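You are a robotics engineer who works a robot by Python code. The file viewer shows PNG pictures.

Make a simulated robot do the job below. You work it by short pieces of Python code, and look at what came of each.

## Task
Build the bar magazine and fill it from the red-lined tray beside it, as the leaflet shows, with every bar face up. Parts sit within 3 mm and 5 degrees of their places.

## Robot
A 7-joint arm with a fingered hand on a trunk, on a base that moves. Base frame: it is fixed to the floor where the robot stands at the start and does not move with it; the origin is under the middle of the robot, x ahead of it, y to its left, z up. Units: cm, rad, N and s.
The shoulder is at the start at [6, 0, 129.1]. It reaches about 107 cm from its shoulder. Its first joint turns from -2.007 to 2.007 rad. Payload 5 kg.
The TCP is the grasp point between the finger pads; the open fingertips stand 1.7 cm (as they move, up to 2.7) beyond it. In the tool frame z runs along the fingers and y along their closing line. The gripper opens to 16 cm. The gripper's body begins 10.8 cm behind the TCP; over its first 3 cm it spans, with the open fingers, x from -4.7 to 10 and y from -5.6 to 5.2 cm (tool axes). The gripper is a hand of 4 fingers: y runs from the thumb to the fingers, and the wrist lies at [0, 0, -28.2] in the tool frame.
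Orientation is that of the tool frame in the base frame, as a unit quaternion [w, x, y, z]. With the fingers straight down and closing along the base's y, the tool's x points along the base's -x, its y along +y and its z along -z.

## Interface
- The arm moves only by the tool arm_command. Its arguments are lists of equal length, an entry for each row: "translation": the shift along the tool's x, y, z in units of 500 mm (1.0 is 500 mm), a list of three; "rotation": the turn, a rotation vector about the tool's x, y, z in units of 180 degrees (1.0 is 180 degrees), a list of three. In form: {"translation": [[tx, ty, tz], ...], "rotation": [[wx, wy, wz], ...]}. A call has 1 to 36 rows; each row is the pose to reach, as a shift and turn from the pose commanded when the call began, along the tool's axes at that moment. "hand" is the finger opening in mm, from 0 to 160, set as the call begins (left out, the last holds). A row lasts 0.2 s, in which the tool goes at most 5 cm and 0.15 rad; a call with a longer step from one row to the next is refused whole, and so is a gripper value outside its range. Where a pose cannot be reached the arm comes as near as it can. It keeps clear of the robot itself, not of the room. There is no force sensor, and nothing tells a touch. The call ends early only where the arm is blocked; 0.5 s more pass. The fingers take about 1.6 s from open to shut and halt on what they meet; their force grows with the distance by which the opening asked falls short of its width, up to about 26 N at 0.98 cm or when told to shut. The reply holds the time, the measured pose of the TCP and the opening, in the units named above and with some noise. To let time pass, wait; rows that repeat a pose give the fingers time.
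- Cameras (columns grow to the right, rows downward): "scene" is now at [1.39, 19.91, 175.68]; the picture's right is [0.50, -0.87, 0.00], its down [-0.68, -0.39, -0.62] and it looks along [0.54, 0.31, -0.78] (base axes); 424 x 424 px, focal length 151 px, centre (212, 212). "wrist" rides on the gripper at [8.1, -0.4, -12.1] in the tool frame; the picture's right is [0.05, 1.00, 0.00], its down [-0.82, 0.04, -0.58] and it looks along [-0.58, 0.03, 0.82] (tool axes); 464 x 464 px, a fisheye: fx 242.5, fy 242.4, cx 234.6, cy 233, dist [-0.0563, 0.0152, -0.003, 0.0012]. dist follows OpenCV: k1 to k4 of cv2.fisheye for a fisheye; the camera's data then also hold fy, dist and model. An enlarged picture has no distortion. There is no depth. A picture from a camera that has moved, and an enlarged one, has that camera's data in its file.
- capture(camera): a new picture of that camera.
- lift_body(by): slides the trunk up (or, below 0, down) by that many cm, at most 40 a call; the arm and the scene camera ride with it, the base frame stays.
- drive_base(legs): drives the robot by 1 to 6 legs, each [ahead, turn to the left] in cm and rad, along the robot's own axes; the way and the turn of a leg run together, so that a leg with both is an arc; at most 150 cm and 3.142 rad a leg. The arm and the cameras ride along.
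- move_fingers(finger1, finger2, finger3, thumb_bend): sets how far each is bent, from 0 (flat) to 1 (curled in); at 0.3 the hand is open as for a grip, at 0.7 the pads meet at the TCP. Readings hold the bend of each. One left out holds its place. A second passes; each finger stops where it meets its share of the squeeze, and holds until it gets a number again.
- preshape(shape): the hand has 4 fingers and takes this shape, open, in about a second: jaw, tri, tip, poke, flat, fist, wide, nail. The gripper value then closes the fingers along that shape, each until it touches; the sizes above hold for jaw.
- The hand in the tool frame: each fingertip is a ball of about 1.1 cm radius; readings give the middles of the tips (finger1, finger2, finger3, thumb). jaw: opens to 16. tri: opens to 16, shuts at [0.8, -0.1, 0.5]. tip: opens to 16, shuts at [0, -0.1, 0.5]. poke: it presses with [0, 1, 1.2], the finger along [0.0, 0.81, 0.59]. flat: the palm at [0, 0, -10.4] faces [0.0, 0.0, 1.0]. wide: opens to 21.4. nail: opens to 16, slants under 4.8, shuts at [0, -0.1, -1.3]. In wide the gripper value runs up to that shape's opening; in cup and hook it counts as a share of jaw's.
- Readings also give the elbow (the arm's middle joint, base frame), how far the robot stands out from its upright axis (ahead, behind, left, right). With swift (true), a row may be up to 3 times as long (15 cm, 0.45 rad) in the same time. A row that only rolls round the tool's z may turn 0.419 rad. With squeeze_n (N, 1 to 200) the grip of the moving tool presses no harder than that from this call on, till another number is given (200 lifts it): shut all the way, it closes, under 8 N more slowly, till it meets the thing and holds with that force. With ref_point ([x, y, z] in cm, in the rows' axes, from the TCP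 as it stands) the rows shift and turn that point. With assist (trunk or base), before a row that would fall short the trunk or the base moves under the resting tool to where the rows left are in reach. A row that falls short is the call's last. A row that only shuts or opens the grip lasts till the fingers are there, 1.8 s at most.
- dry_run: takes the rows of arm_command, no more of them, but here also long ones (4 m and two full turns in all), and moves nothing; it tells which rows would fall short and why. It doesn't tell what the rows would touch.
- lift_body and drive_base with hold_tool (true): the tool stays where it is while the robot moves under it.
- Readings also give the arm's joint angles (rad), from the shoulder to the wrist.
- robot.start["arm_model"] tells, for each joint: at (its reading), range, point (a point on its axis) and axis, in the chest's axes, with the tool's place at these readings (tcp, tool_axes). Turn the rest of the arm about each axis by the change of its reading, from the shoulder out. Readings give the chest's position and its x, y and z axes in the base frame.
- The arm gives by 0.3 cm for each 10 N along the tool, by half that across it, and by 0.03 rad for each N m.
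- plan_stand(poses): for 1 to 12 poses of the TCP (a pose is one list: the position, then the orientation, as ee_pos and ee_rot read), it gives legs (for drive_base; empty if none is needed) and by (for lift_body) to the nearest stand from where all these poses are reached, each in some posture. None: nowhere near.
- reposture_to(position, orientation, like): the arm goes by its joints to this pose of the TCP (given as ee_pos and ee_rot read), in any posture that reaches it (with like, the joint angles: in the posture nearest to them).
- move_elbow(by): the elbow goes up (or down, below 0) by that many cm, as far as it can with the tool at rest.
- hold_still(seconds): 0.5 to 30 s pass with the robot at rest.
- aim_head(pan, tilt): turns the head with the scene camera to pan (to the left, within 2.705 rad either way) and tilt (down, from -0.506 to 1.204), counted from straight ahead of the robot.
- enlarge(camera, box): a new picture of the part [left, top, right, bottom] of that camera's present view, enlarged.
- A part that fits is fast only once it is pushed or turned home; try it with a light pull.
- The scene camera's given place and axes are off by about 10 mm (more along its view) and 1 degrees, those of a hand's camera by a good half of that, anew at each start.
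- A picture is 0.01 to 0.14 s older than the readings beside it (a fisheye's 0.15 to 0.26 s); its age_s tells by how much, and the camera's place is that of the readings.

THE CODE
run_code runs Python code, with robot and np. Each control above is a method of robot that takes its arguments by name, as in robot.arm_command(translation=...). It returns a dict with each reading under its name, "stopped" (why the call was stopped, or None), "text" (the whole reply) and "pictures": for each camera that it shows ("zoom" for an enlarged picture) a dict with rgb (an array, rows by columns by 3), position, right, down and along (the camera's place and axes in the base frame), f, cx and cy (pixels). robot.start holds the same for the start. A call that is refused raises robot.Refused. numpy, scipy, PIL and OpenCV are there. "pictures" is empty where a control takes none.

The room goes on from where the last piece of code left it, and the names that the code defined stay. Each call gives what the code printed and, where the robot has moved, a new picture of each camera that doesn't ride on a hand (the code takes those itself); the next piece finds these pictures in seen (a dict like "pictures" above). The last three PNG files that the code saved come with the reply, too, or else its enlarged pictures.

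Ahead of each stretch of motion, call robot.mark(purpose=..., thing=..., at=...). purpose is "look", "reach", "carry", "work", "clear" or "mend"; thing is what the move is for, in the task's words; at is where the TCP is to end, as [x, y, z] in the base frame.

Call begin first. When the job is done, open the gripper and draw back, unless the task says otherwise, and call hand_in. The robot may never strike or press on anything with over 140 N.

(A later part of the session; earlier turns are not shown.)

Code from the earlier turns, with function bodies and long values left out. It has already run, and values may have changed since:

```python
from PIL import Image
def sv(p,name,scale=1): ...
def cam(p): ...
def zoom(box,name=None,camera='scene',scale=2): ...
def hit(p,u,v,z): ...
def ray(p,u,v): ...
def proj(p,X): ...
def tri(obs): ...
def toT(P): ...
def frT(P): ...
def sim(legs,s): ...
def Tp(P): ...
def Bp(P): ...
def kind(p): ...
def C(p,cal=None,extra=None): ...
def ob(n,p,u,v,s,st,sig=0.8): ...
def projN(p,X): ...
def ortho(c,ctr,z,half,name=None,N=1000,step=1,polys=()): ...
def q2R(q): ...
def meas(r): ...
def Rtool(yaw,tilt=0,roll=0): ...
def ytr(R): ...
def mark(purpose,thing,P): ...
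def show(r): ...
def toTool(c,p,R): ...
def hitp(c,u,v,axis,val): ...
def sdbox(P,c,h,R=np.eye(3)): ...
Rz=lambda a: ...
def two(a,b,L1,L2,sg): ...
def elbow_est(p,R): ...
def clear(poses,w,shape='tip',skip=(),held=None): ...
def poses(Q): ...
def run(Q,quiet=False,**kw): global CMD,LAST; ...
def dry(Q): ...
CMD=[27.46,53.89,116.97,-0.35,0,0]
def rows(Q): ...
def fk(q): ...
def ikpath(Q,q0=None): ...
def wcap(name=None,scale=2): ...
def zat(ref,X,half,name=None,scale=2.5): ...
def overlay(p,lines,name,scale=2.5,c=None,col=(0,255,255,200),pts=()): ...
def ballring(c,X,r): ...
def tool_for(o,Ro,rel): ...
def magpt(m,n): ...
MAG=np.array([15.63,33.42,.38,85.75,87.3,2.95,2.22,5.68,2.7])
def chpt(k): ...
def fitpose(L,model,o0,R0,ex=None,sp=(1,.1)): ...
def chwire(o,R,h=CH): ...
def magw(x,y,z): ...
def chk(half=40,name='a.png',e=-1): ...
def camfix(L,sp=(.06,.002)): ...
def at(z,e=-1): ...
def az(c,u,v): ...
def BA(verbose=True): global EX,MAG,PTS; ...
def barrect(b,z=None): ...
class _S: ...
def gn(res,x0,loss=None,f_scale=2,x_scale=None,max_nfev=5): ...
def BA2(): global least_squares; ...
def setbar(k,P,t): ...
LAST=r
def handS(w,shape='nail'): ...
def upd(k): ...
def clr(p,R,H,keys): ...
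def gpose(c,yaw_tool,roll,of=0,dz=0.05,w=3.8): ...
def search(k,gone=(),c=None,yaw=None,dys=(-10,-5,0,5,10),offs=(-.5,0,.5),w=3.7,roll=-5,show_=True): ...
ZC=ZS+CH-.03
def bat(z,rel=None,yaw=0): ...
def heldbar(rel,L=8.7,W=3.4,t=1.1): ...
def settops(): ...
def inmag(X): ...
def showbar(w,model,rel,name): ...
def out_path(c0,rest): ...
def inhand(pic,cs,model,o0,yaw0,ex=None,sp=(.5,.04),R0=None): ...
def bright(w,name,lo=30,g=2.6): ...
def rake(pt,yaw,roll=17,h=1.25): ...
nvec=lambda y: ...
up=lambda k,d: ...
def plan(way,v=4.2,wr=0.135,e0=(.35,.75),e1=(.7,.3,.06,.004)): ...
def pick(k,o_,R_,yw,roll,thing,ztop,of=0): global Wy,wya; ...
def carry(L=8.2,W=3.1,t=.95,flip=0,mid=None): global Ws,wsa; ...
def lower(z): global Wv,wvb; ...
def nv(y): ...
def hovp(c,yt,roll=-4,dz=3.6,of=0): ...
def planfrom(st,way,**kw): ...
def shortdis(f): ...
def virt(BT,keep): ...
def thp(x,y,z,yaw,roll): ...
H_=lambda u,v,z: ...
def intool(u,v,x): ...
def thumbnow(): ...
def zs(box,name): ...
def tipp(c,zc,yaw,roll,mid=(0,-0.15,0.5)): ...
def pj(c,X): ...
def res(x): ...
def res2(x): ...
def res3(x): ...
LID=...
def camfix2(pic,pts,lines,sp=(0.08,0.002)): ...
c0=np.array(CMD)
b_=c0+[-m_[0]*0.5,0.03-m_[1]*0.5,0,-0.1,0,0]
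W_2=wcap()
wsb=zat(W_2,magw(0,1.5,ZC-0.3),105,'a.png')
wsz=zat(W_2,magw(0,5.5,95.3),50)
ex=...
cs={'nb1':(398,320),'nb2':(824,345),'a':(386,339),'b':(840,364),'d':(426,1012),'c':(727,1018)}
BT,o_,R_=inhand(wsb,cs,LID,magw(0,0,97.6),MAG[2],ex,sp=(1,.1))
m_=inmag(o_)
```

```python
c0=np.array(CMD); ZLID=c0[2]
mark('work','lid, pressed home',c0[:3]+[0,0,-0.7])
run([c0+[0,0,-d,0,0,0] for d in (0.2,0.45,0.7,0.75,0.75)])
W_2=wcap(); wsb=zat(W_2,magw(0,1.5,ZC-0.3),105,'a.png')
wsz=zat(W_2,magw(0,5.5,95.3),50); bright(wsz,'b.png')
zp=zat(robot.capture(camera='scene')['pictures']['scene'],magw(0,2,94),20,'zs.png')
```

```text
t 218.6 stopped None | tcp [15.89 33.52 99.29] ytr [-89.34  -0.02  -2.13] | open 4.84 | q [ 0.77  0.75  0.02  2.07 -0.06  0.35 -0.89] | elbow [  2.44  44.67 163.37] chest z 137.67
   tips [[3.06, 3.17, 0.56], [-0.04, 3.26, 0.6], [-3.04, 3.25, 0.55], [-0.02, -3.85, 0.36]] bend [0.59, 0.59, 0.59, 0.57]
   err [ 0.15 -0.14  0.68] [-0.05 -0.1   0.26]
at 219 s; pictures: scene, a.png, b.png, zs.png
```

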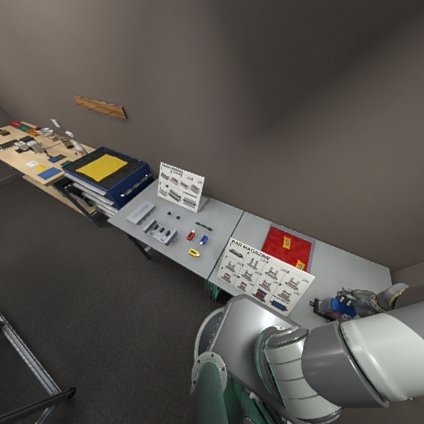

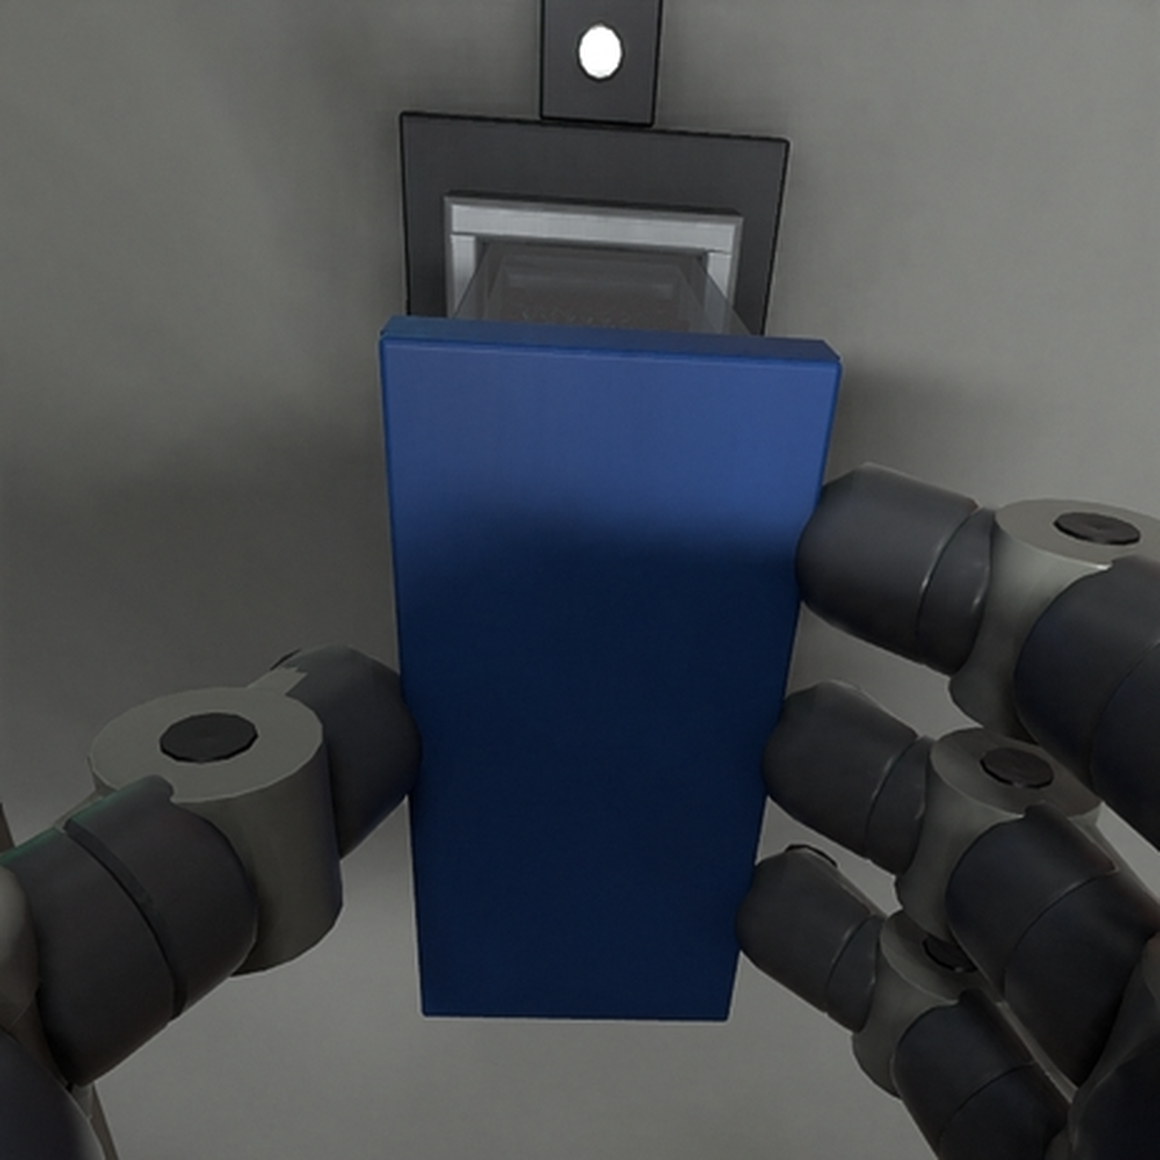

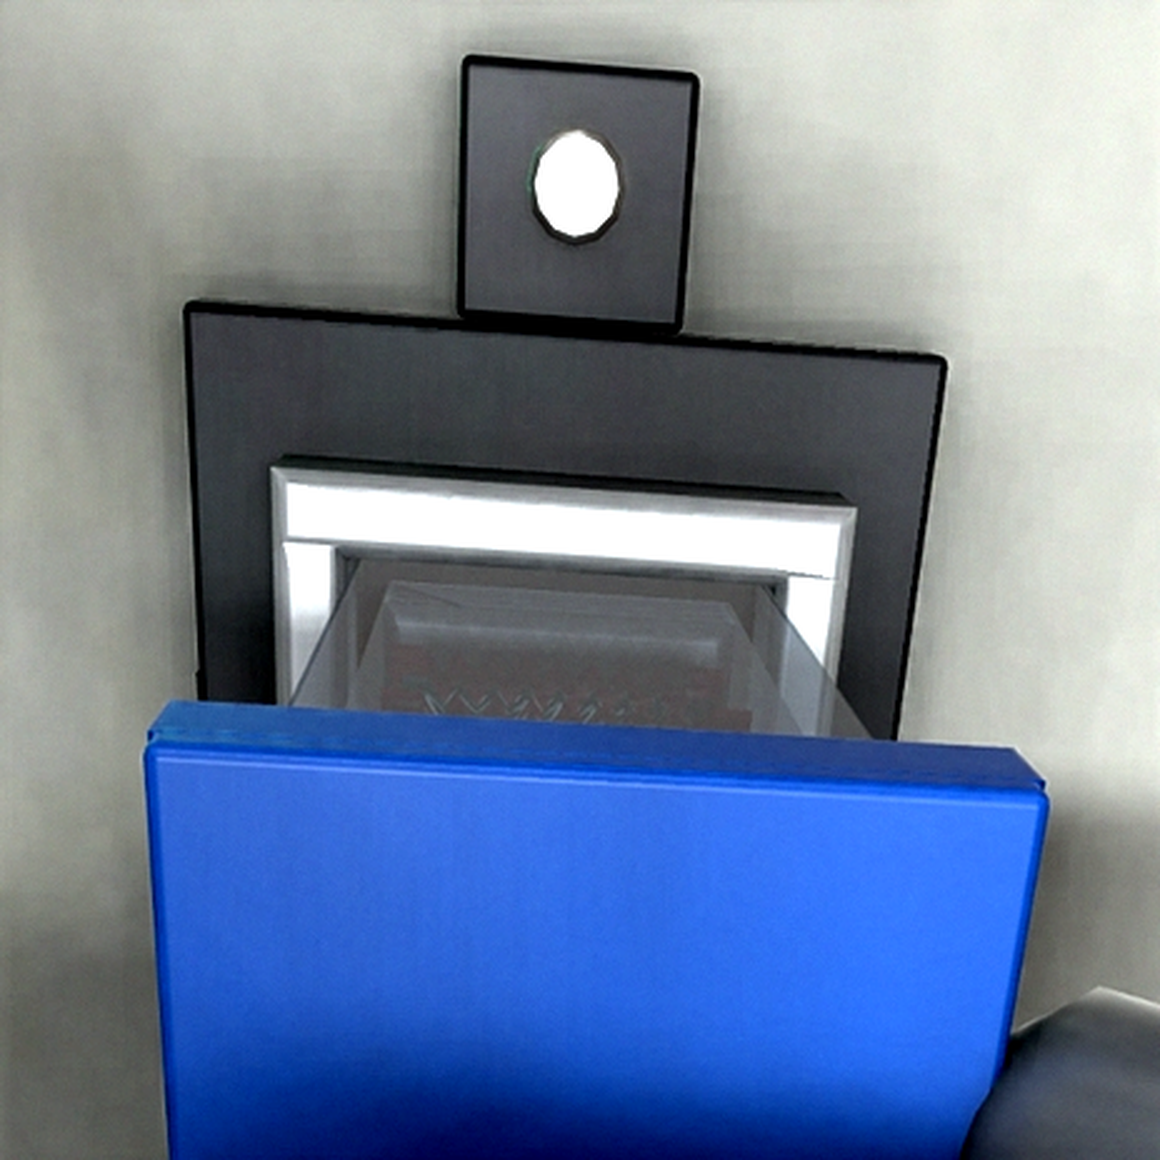

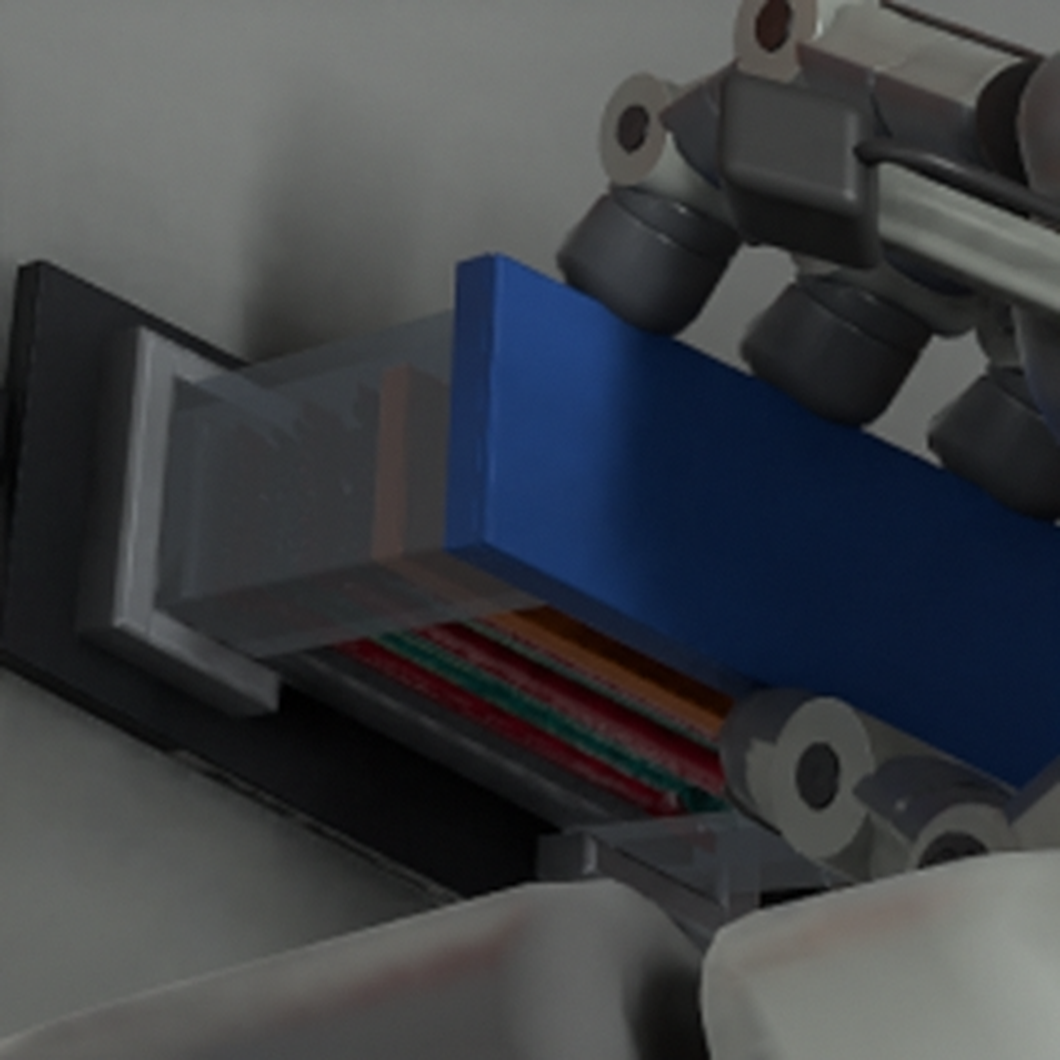

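```python
ex=camfix2(wsz,[('ocF',271,466),('ocB',857,507),('bpF',184,301),('bpB',949,355)],[((-2.18,4.89),288,707),((2.18,4.89),893,741)],sp=(0.12,0.002))
cs={'nb1':(392,315),'nb2':(825,340),'a':(379,335),'b':(841,360),'d':(422,1017),'c':(727,1021)}
BT,o_,R_=inhand(wsb,cs,LID,magw(0,0,97.5),MAG[2],ex,sp=(1,.1)); print(inmag(o_))
mark('work','lid, light pull',c0[:3]+[0,0,0.3])
run([c0+[0,0,d,0,0,0] for d in (-0.3,0.05,0.28,0.3,0.3,0.3)])
W_2=wcap(); wsb=zat(W_2,magw(0,1.5,ZC-0.3),105,'a.png')
wsz=zat(W_2,magw(0,5.5,95.3),50); bright(wsz,'b.png')
zq=zat(robot.capture(camera='scene')['pictures']['scene'],magw(0,2,94),20,'zs.png')
```

```text
camfix2 [-0.18 -0.21  0.03] [ 0.15 -0.34 -0.03] [ 1.1 -0.   2.1 -2.   0.5  0.5  0.8 -0.5 -0.9 -3.3]
res px [ 0.   0.4 -0.7  0.2 -0.2 -0.4  0.7  0.  -0.2 -0.3  0.3  0. ] sd [0.01 0.01 0.03] [0.26 0.5  0.11]
pose [15.52 33.47 97.44] [ 0.48 -0.16 -0.23] in tool [-0.19 -0.26  1.16]
[-0.06 -0.03 97.44]
t 219.9 stopped None | tcp [15.73 33.62 99.71] ytr [-89.34   0.02  -1.88] | open 4.83 | q [ 0.77  0.73  0.02  2.07 -0.06  0.36 -0.89] | elbow [  2.58  44.63 163.86] chest z 137.65
   tips [[2.96, 3.3, 0.56], [-0.04, 3.26, 0.6], [-3.04, 3.25, 0.55], [-0.02, -3.85, 0.36]] bend [0.59, 0.59, 0.59, 0.57]
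   err [-0.01 -0.04  0.05] [-0.1   0.15  0.26]
at 220 s; pictures: scene, a.png, b.png, zs.png
```

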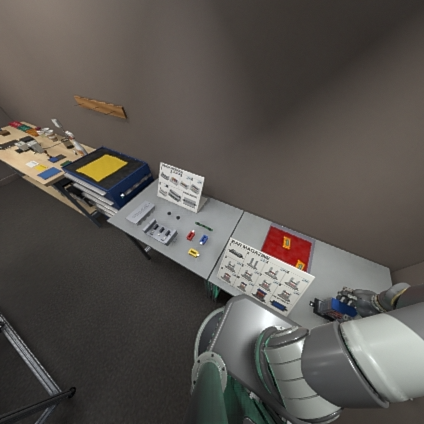

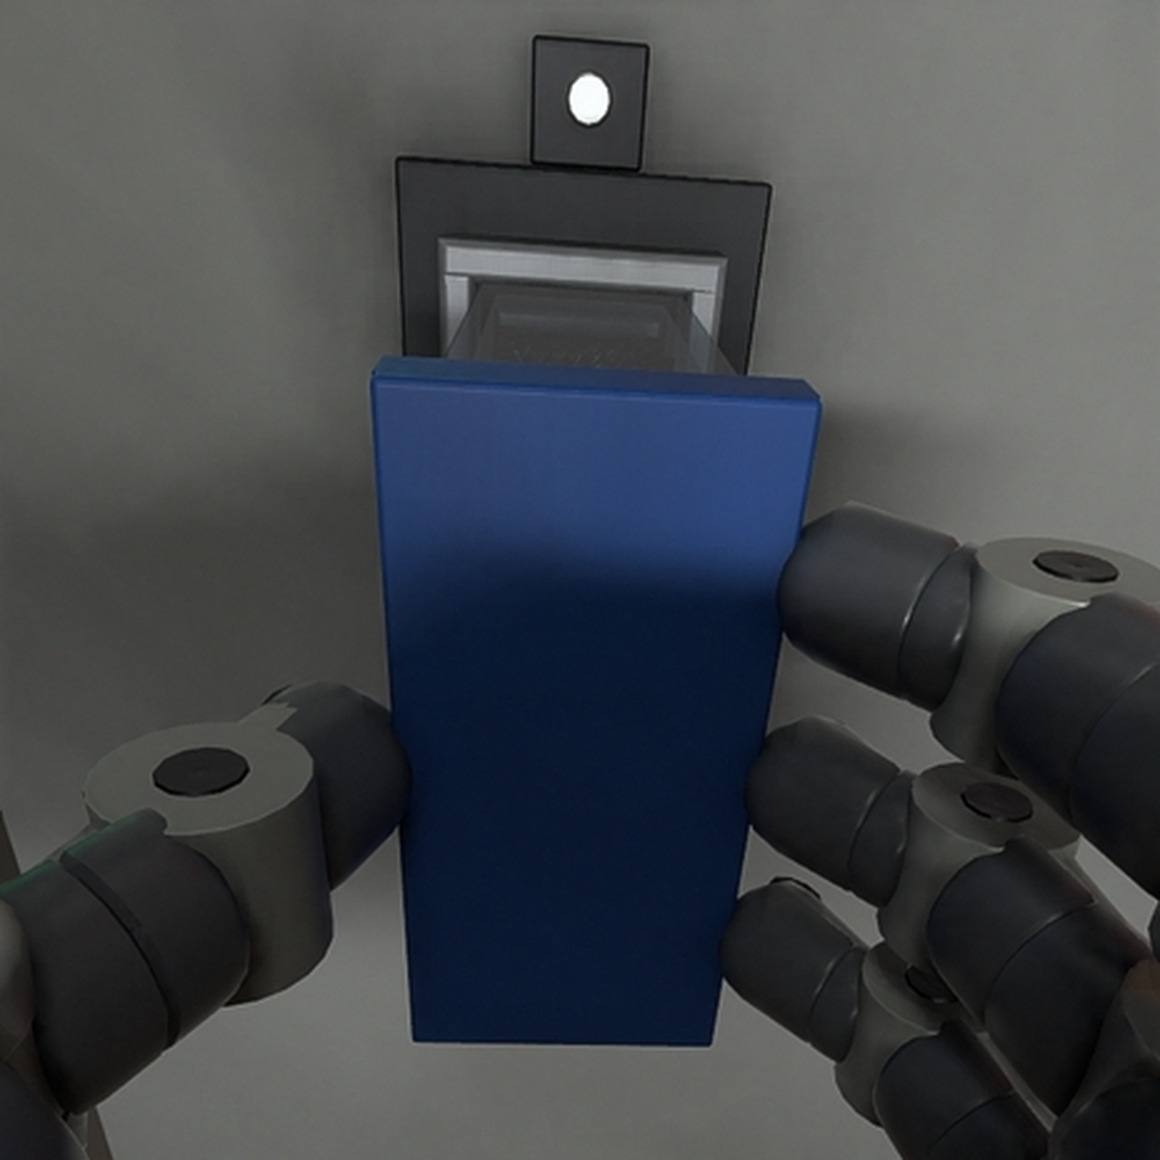

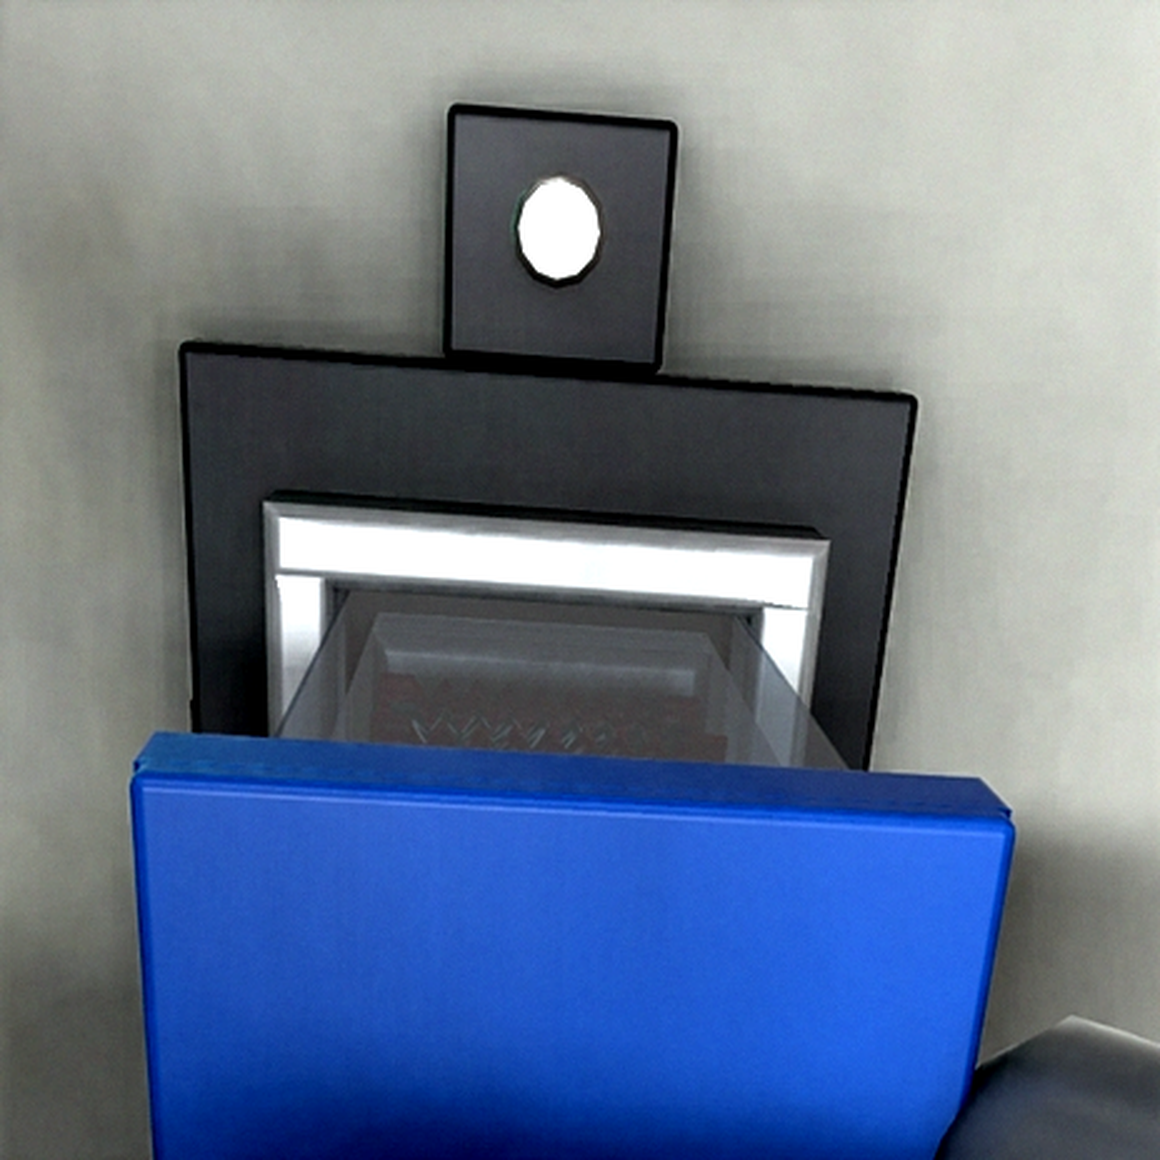

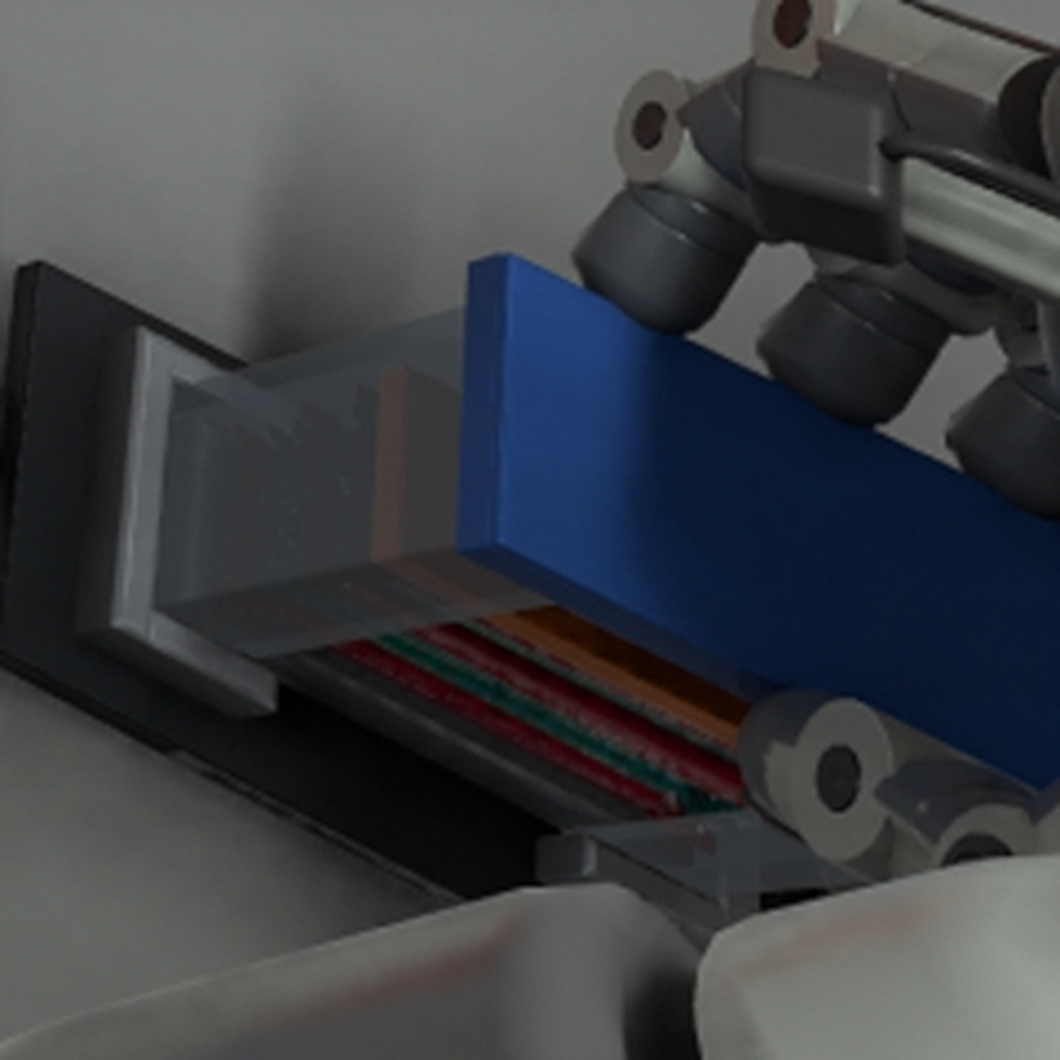

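```python
mark('work','lid, lifted clear and pressed home again',c0[:3]+[0,0,-1.1])
run([c0+[0,0,d,0,0,0] for d in (0.7,1.0,1.0,0.75,0.4,0.1,0.0)])
p,R=meas(LAST); assert p[2]-CMD[2]<0.3, 'resting on the rim'
run([c0+[0,0,-d,0,0,0] for d in (0.35,0.75,1.1,1.15,1.15)])
zp2=zat(robot.capture(camera='scene')['pictures']['scene'],magw(0,2,94),20,'zs.png')
print(np.abs(zp2['rgb'].astype(float)-zp['rgb'])[100:260,160:215].mean(),zp2['cx'],zp['cx'],zp2['cy'],zp['cy'])
```

```text
t 221.5 stopped None | tcp [15.72 33.61 99.5 ] ytr [-89.34  -0.14  -1.9 ] | open 4.83 | q [ 0.77  0.74  0.02  2.07 -0.06  0.36 -0.89] | elbow [  2.55  44.66 163.54] chest z 137.65
   tips [[2.96, 3.3, 0.56], [-0.04, 3.26, 0.6], [-3.04, 3.25, 0.55], [-0.02, -3.85, 0.36]] bend [0.59, 0.59, 0.59, 0.57]
   err [-0.02 -0.05  0.14] [0.06 0.13 0.26]
t 222.6 stopped None | tcp [15.72 33.6  99.07] ytr [-89.25   0.05  -2.04] | open 4.86 | q [ 0.77  0.75  0.02  2.06 -0.06  0.34 -0.88] | elbow [  2.7   44.3  163.24] chest z 137.74
   tips [[2.99, 3.24, 0.57], [-0.04, 3.26, 0.6], [-3.04, 3.25, 0.55], [-0.02, -3.85, 0.36]] bend [0.59, 0.59, 0.59, 0.57]
   err [-0.02 -0.06  0.86] [-0.12 -0.01  0.35]
1.4432196969696969 -1081.2 -1081.2 -805.6 -805.6
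at 223 s; pictures: scene, zs.png
```

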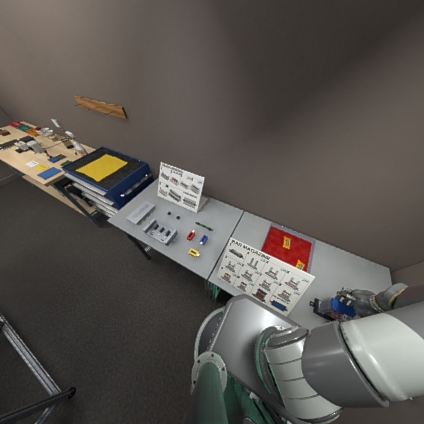

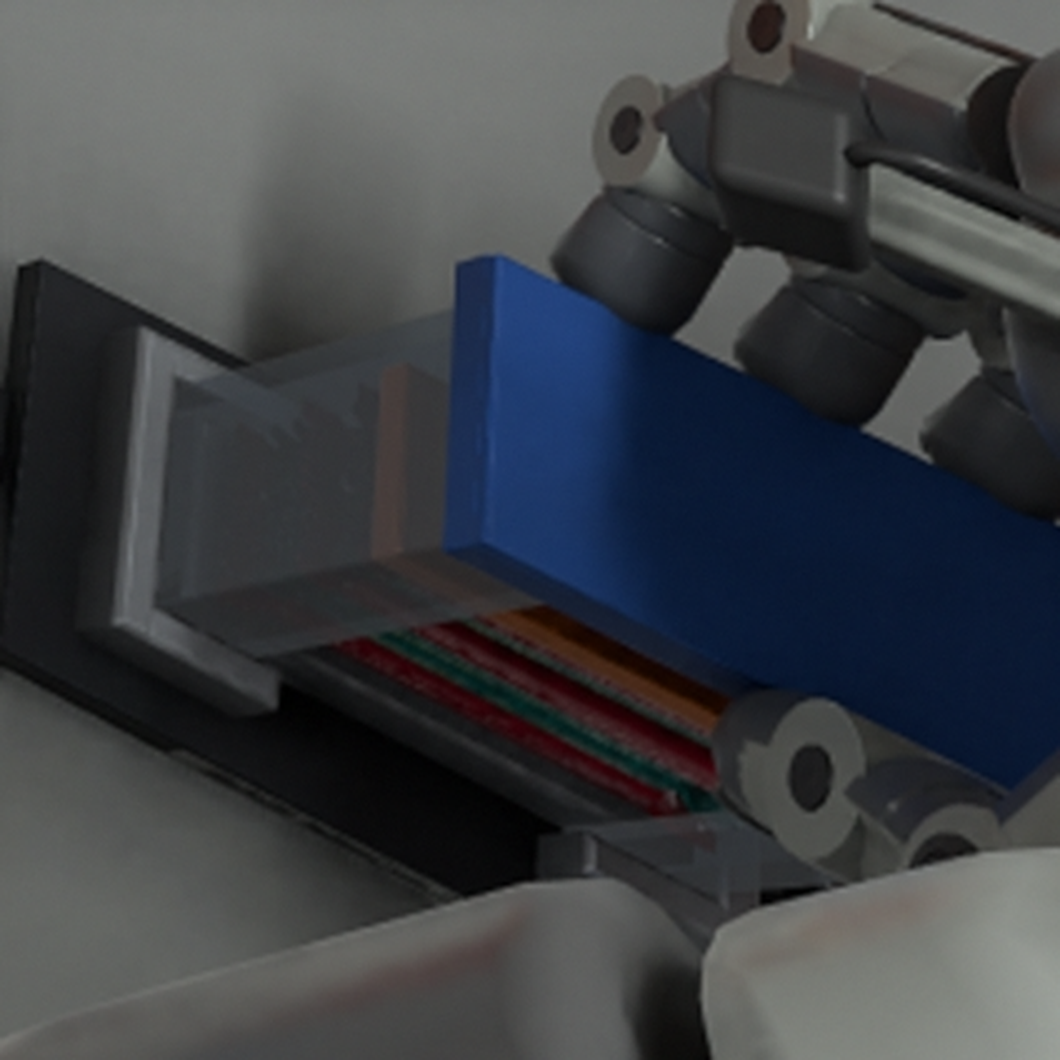

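```python
mark('work','lid, light pull',c0[:3]+[0,0,-0.1])
run([np.r_[c0[:2],z,c0[3:]] for z in (98.7,99.05,99.25,99.27,99.27)])
zq2=zat(robot.capture(camera='scene')['pictures']['scene'],magw(0,2,94),20)
def edge(p):
    a=p['rgb'].astype(float); b=(a[...,2]-a[...,0])[130:200].mean(0); i=np.argmax(b>0.5*(b[170:176].mean()+b[186:192].mean())) ; 
    th=0.5*(b[170:176].mean()+b[190:194].mean()); i=170+np.argmax(b[170:]>th); return i-1+(th-b[i-1])/(b[i]-b[i-1])
print([round(edge(p),2) for p in (zp,zq,zp2,zq2)])
Image.fromarray(zq2['rgb']).resize((1060,1060),Image.LANCZOS).save('zs.png')
```

```text
t 223.7 stopped None | tcp [15.65 33.59 99.4 ] ytr [-89.18  -0.13  -1.9 ] | open 4.84 | q [ 0.77  0.74  0.02  2.07 -0.06  0.35 -0.89] | elbow [  2.48  44.41 163.68] chest z 137.6
   tips [[2.99, 3.35, 0.61], [0.0, 3.32, 0.63], [-2.98, 3.26, 0.59], [-0.02, -3.85, 0.36]] bend [0.59, 0.59, 0.59, 0.57]
   err [-0.09 -0.07  0.13] [0.06 0.13 0.42]
[np.float64(179.54), np.float64(183.97), np.float64(179.27), np.float64(181.76)]
at 224 s; pictures: scene, zs.png
```

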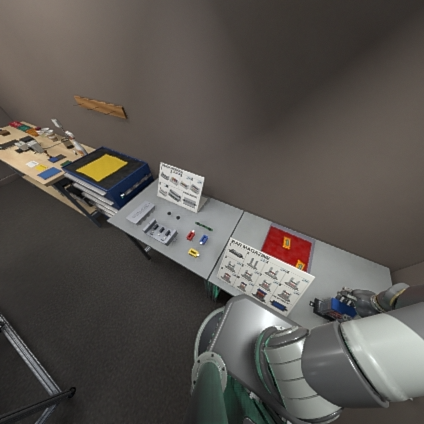

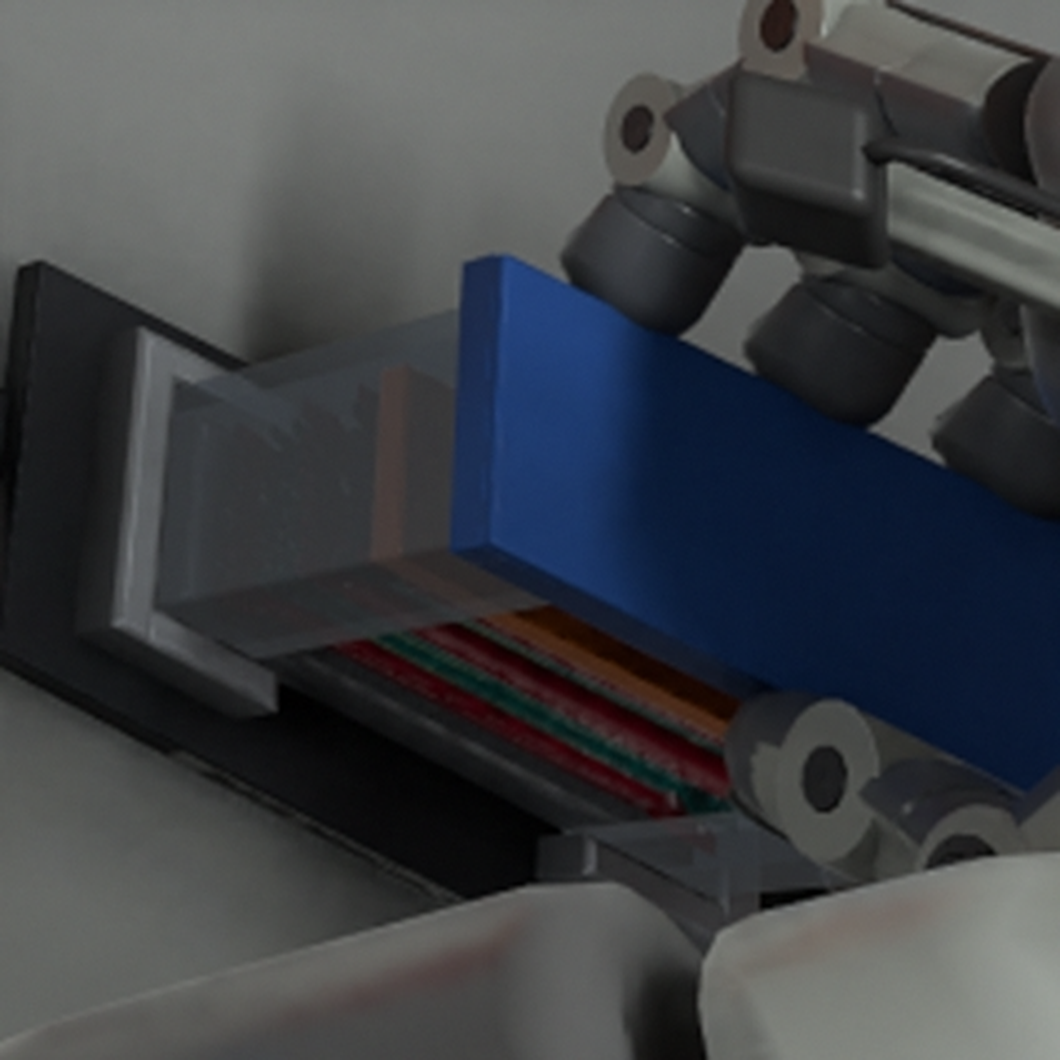

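```python
mark('work','lid, seated',np.r_[c0[:2],98.85])
b_=np.r_[c0[0]+0.04,c0[1]+0.03,98.85,c0[3:]]
run([b_+[0,0,0.15,0,0,0],b_,b_+[0,0,0.1,0,0,0]])
E=np.array([b_[0]+3,b_[1]+1.0,113,b_[3],0,0])
mark('clear','lid',E[:3])
run([CMD],hand=80,squeeze_n=20)
Q=plan([b_+[0,0,4.5,0,0,0],E],v=3.5); print(clear(poses(Q),8,shape='jaw'))
run(Q,hand=110)
W_2=wcap(); wf=zat(W_2,magw(0,1,96),62,'a.png')
zf=zat(robot.capture(camera='scene')['pictures']['scene'],magw(0,0,92.5),22,'zs.png')
zt=zs([222,205,350,333],'zt.png')
```

```text
t 224.5 stopped None | tcp [15.81 33.51 99.17] ytr [-89.18   0.05  -2.04] | open 4.84 | q [ 0.77  0.75  0.02  2.07 -0.06  0.35 -0.89] | elbow [  2.51  44.25 163.13] chest z 137.61
   tips [[2.99, 3.35, 0.61], [0.0, 3.32, 0.63], [-2.98, 3.26, 0.59], [-0.02, -3.85, 0.36]] bend [0.59, 0.59, 0.59, 0.57]
   err [ 0.03 -0.18  0.22] [-0.13 -0.01  0.42]
t 225.9 stopped None | tcp [15.73 33.66 99.05] ytr [-89.18   0.05  -2.04] | open 7.86 | q [ 0.77  0.75  0.02  2.07 -0.06  0.35 -0.89] | elbow [  2.49  44.37 163.21] chest z 137.6
   tips [[2.98, 4.98, 0.61], [0.05, 5.0, 0.55], [-3.02, 5.05, 0.57], [0.02, -5.23, 0.4]] bend [0.5, 0.5, 0.5, 0.5]
   err [-0.05 -0.03  0.1 ] [-0.13 -0.01  0.42]
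{'ch1': (2.3, 0, 44), 'ch2': (2.3, 0, 14)}
t 227.8 stopped None | tcp [ 18.89  34.7  112.98] ytr [-89.66   0.11  -0.23] | open 10.66 | q [ 0.64  0.47 -0.04  2.03 -0.15  0.74 -0.91] | elbow [ -1.53  52.01 170.24] chest z 137.58
   tips [[3.01, 6.56, 0.57], [0.0, 6.48, 0.62], [-3.0, 6.51, 0.59], [-0.06, -6.85, 0.32]] bend [0.43, 0.43, 0.43, 0.44]
   err [ 0.11  0.01 -0.02] [-0.11 -0.23 -0.06]
at 228 s; pictures: scene, a.png, zs.png, zt.png
```

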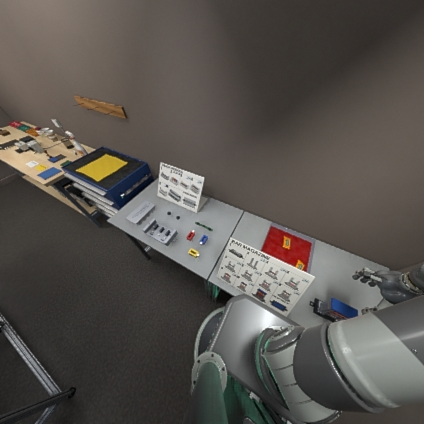

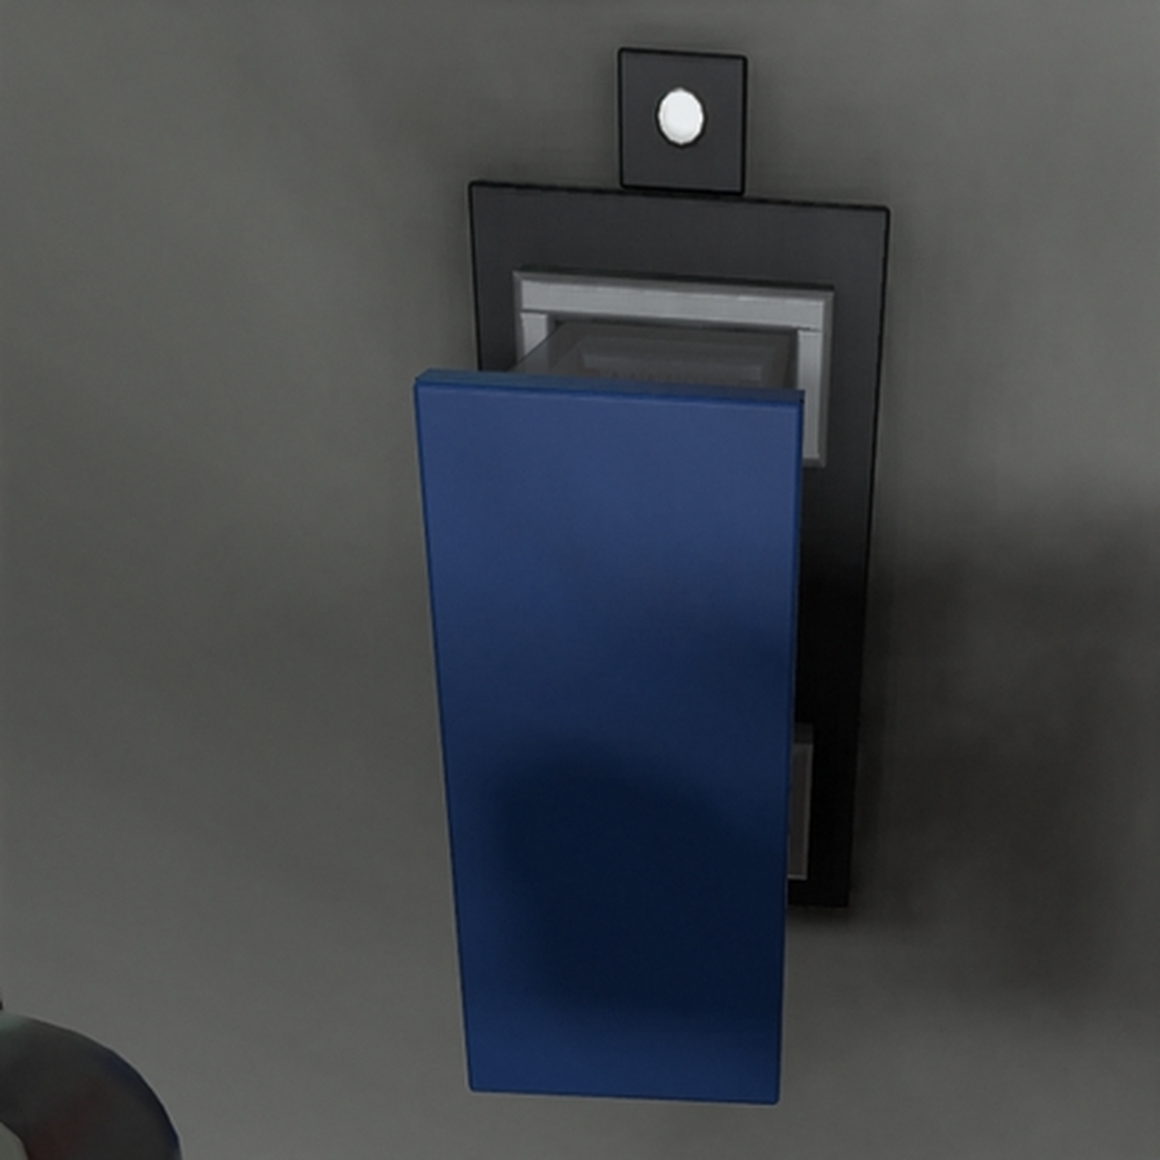

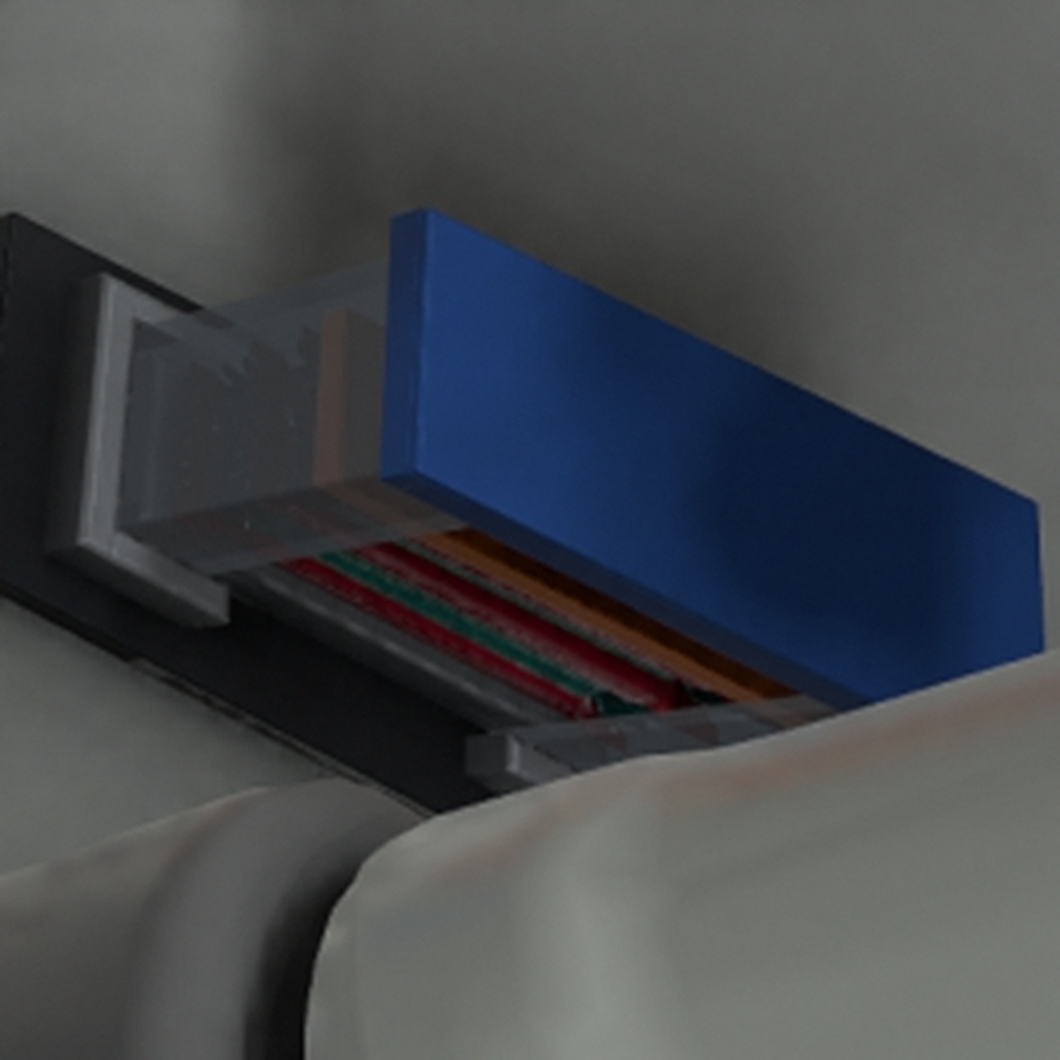

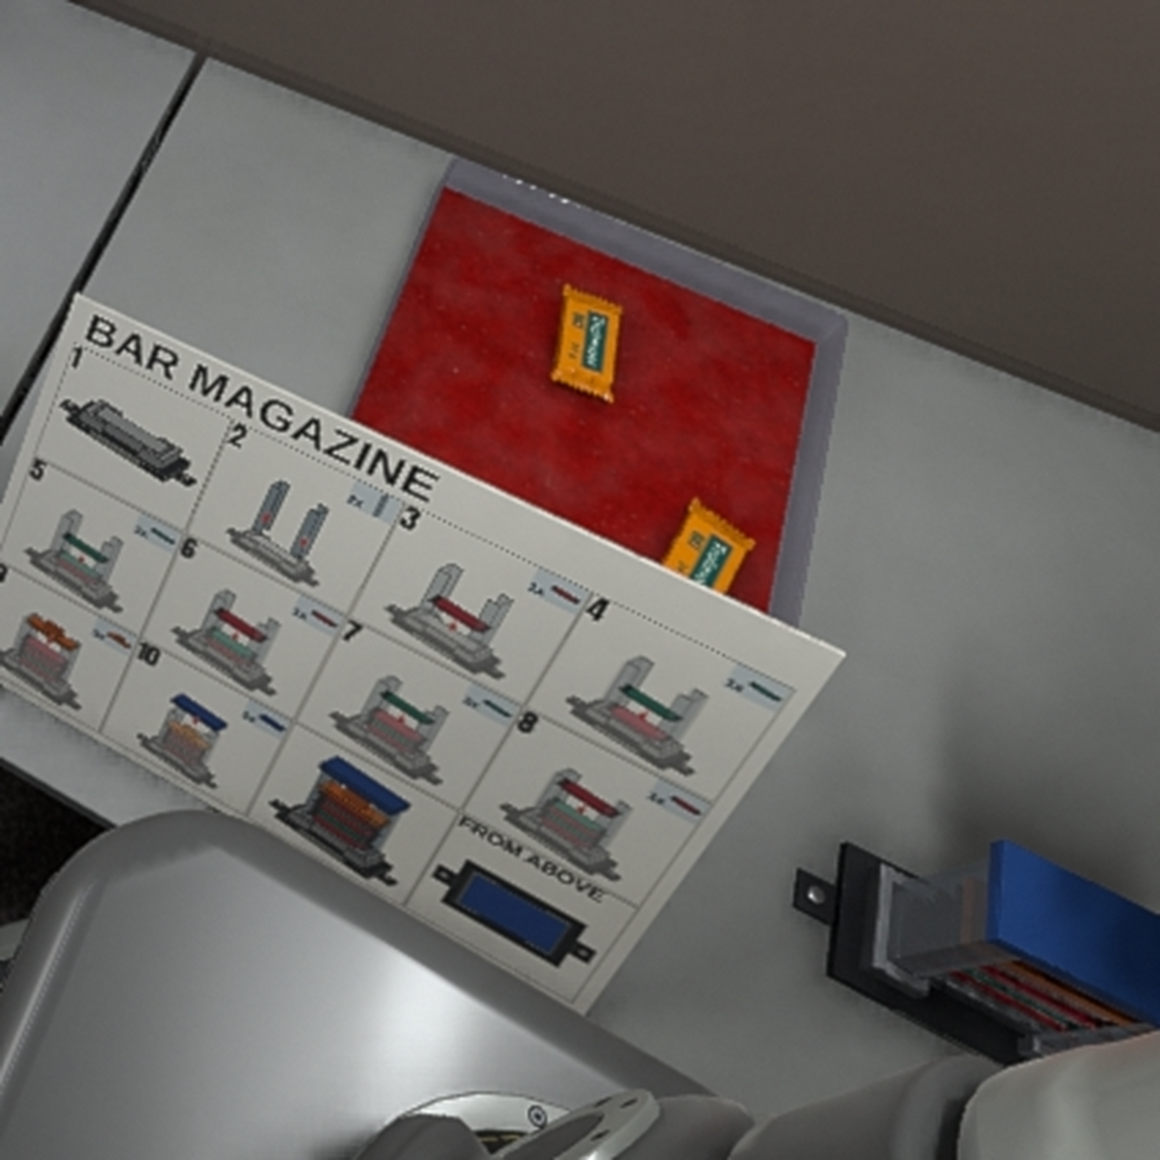

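```python
ex=camfix2(wf,[('ocF',513,271),('ocB',835,291),('bpF',469,182),('bpB',890,207)],[((-2.18,4.89),508,372),((2.18,4.89),797,388)],sp=(0.12,0.002))
_,o_,R_=inhand(wf,{'nb1':(429,368),'nb2':(803,390),'a':(414,381),'b':(804,402),'d':(469,1090),'c':(778,1104)},LID,magw(0,0,97.45),MAG[2],ex,sp=(1,.1)); print(inmag(o_))
zf2=zat(robot.capture(camera='scene')['pictures']['scene'],magw(-1.6,0.5,91),9); bright(zf2,'zs.png')
zq3=zat(robot.capture(camera='scene')['pictures']['scene'],magw(0,2,94),20); print(round(edge(zq3),2),zq3['cx'],zq3['cy'])
```

```text
camfix2 [-0.32 -0.1  -0.19] [-0.09 -0.31 -0.1 ] [  2.9   0.4   2.3   0.3   2.1  -0.2   3.9   0.8   0.3 -10.7]
res px [-0.1  0.4  0.5  0.2 -0.2 -0.5 -0.2  0.  -0.   0.1  0.1 -0.3] sd [0.02 0.02 0.06] [0.47 0.69 0.12]
pose [15.47 33.5  97.38] [ 0.46  0.16 -0.28] in tool [-1.17 -3.32 15.62]
[-0.11  0.01 97.38]
179.56 -1081.2 -805.6
at 228 s; pictures: zs.png
```

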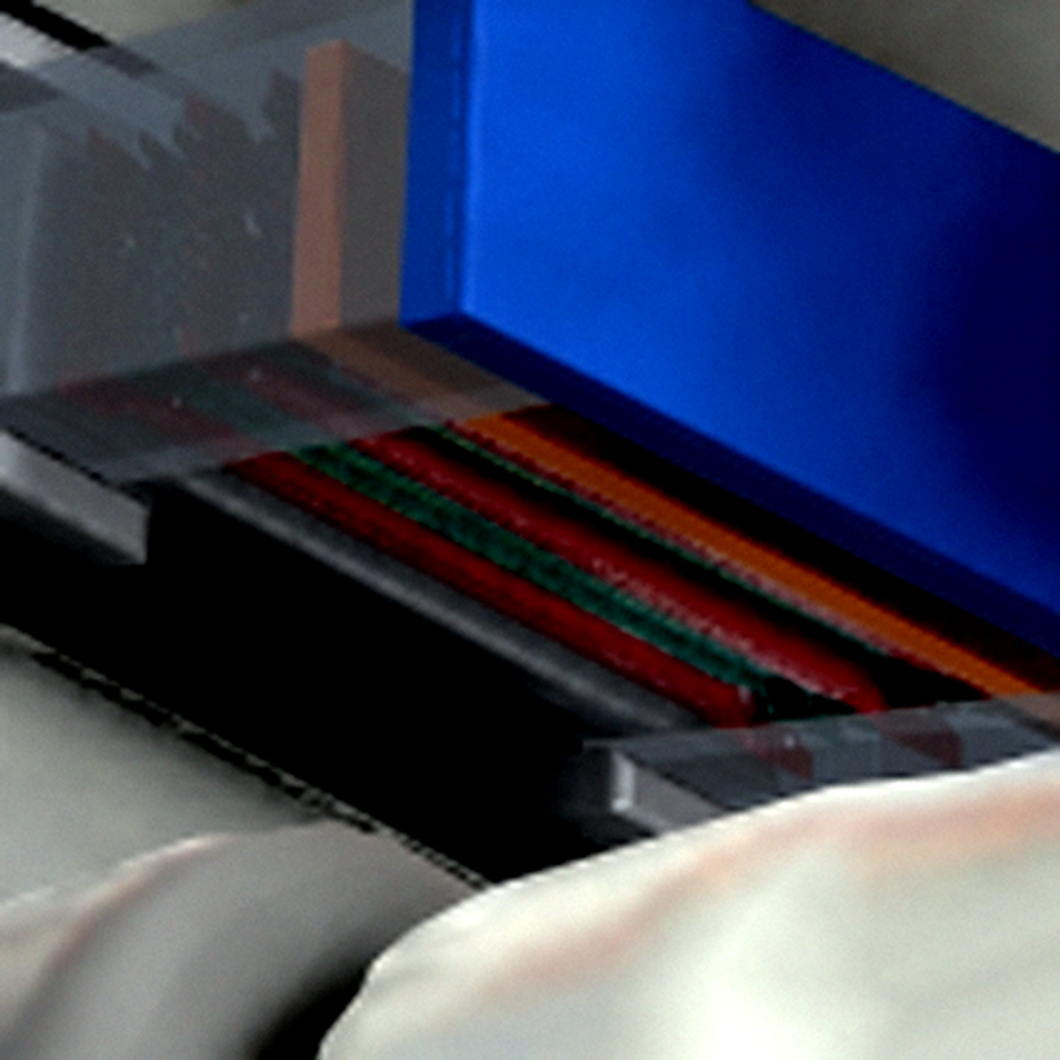

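Request:
hand_in()

```text
Handed in.
```

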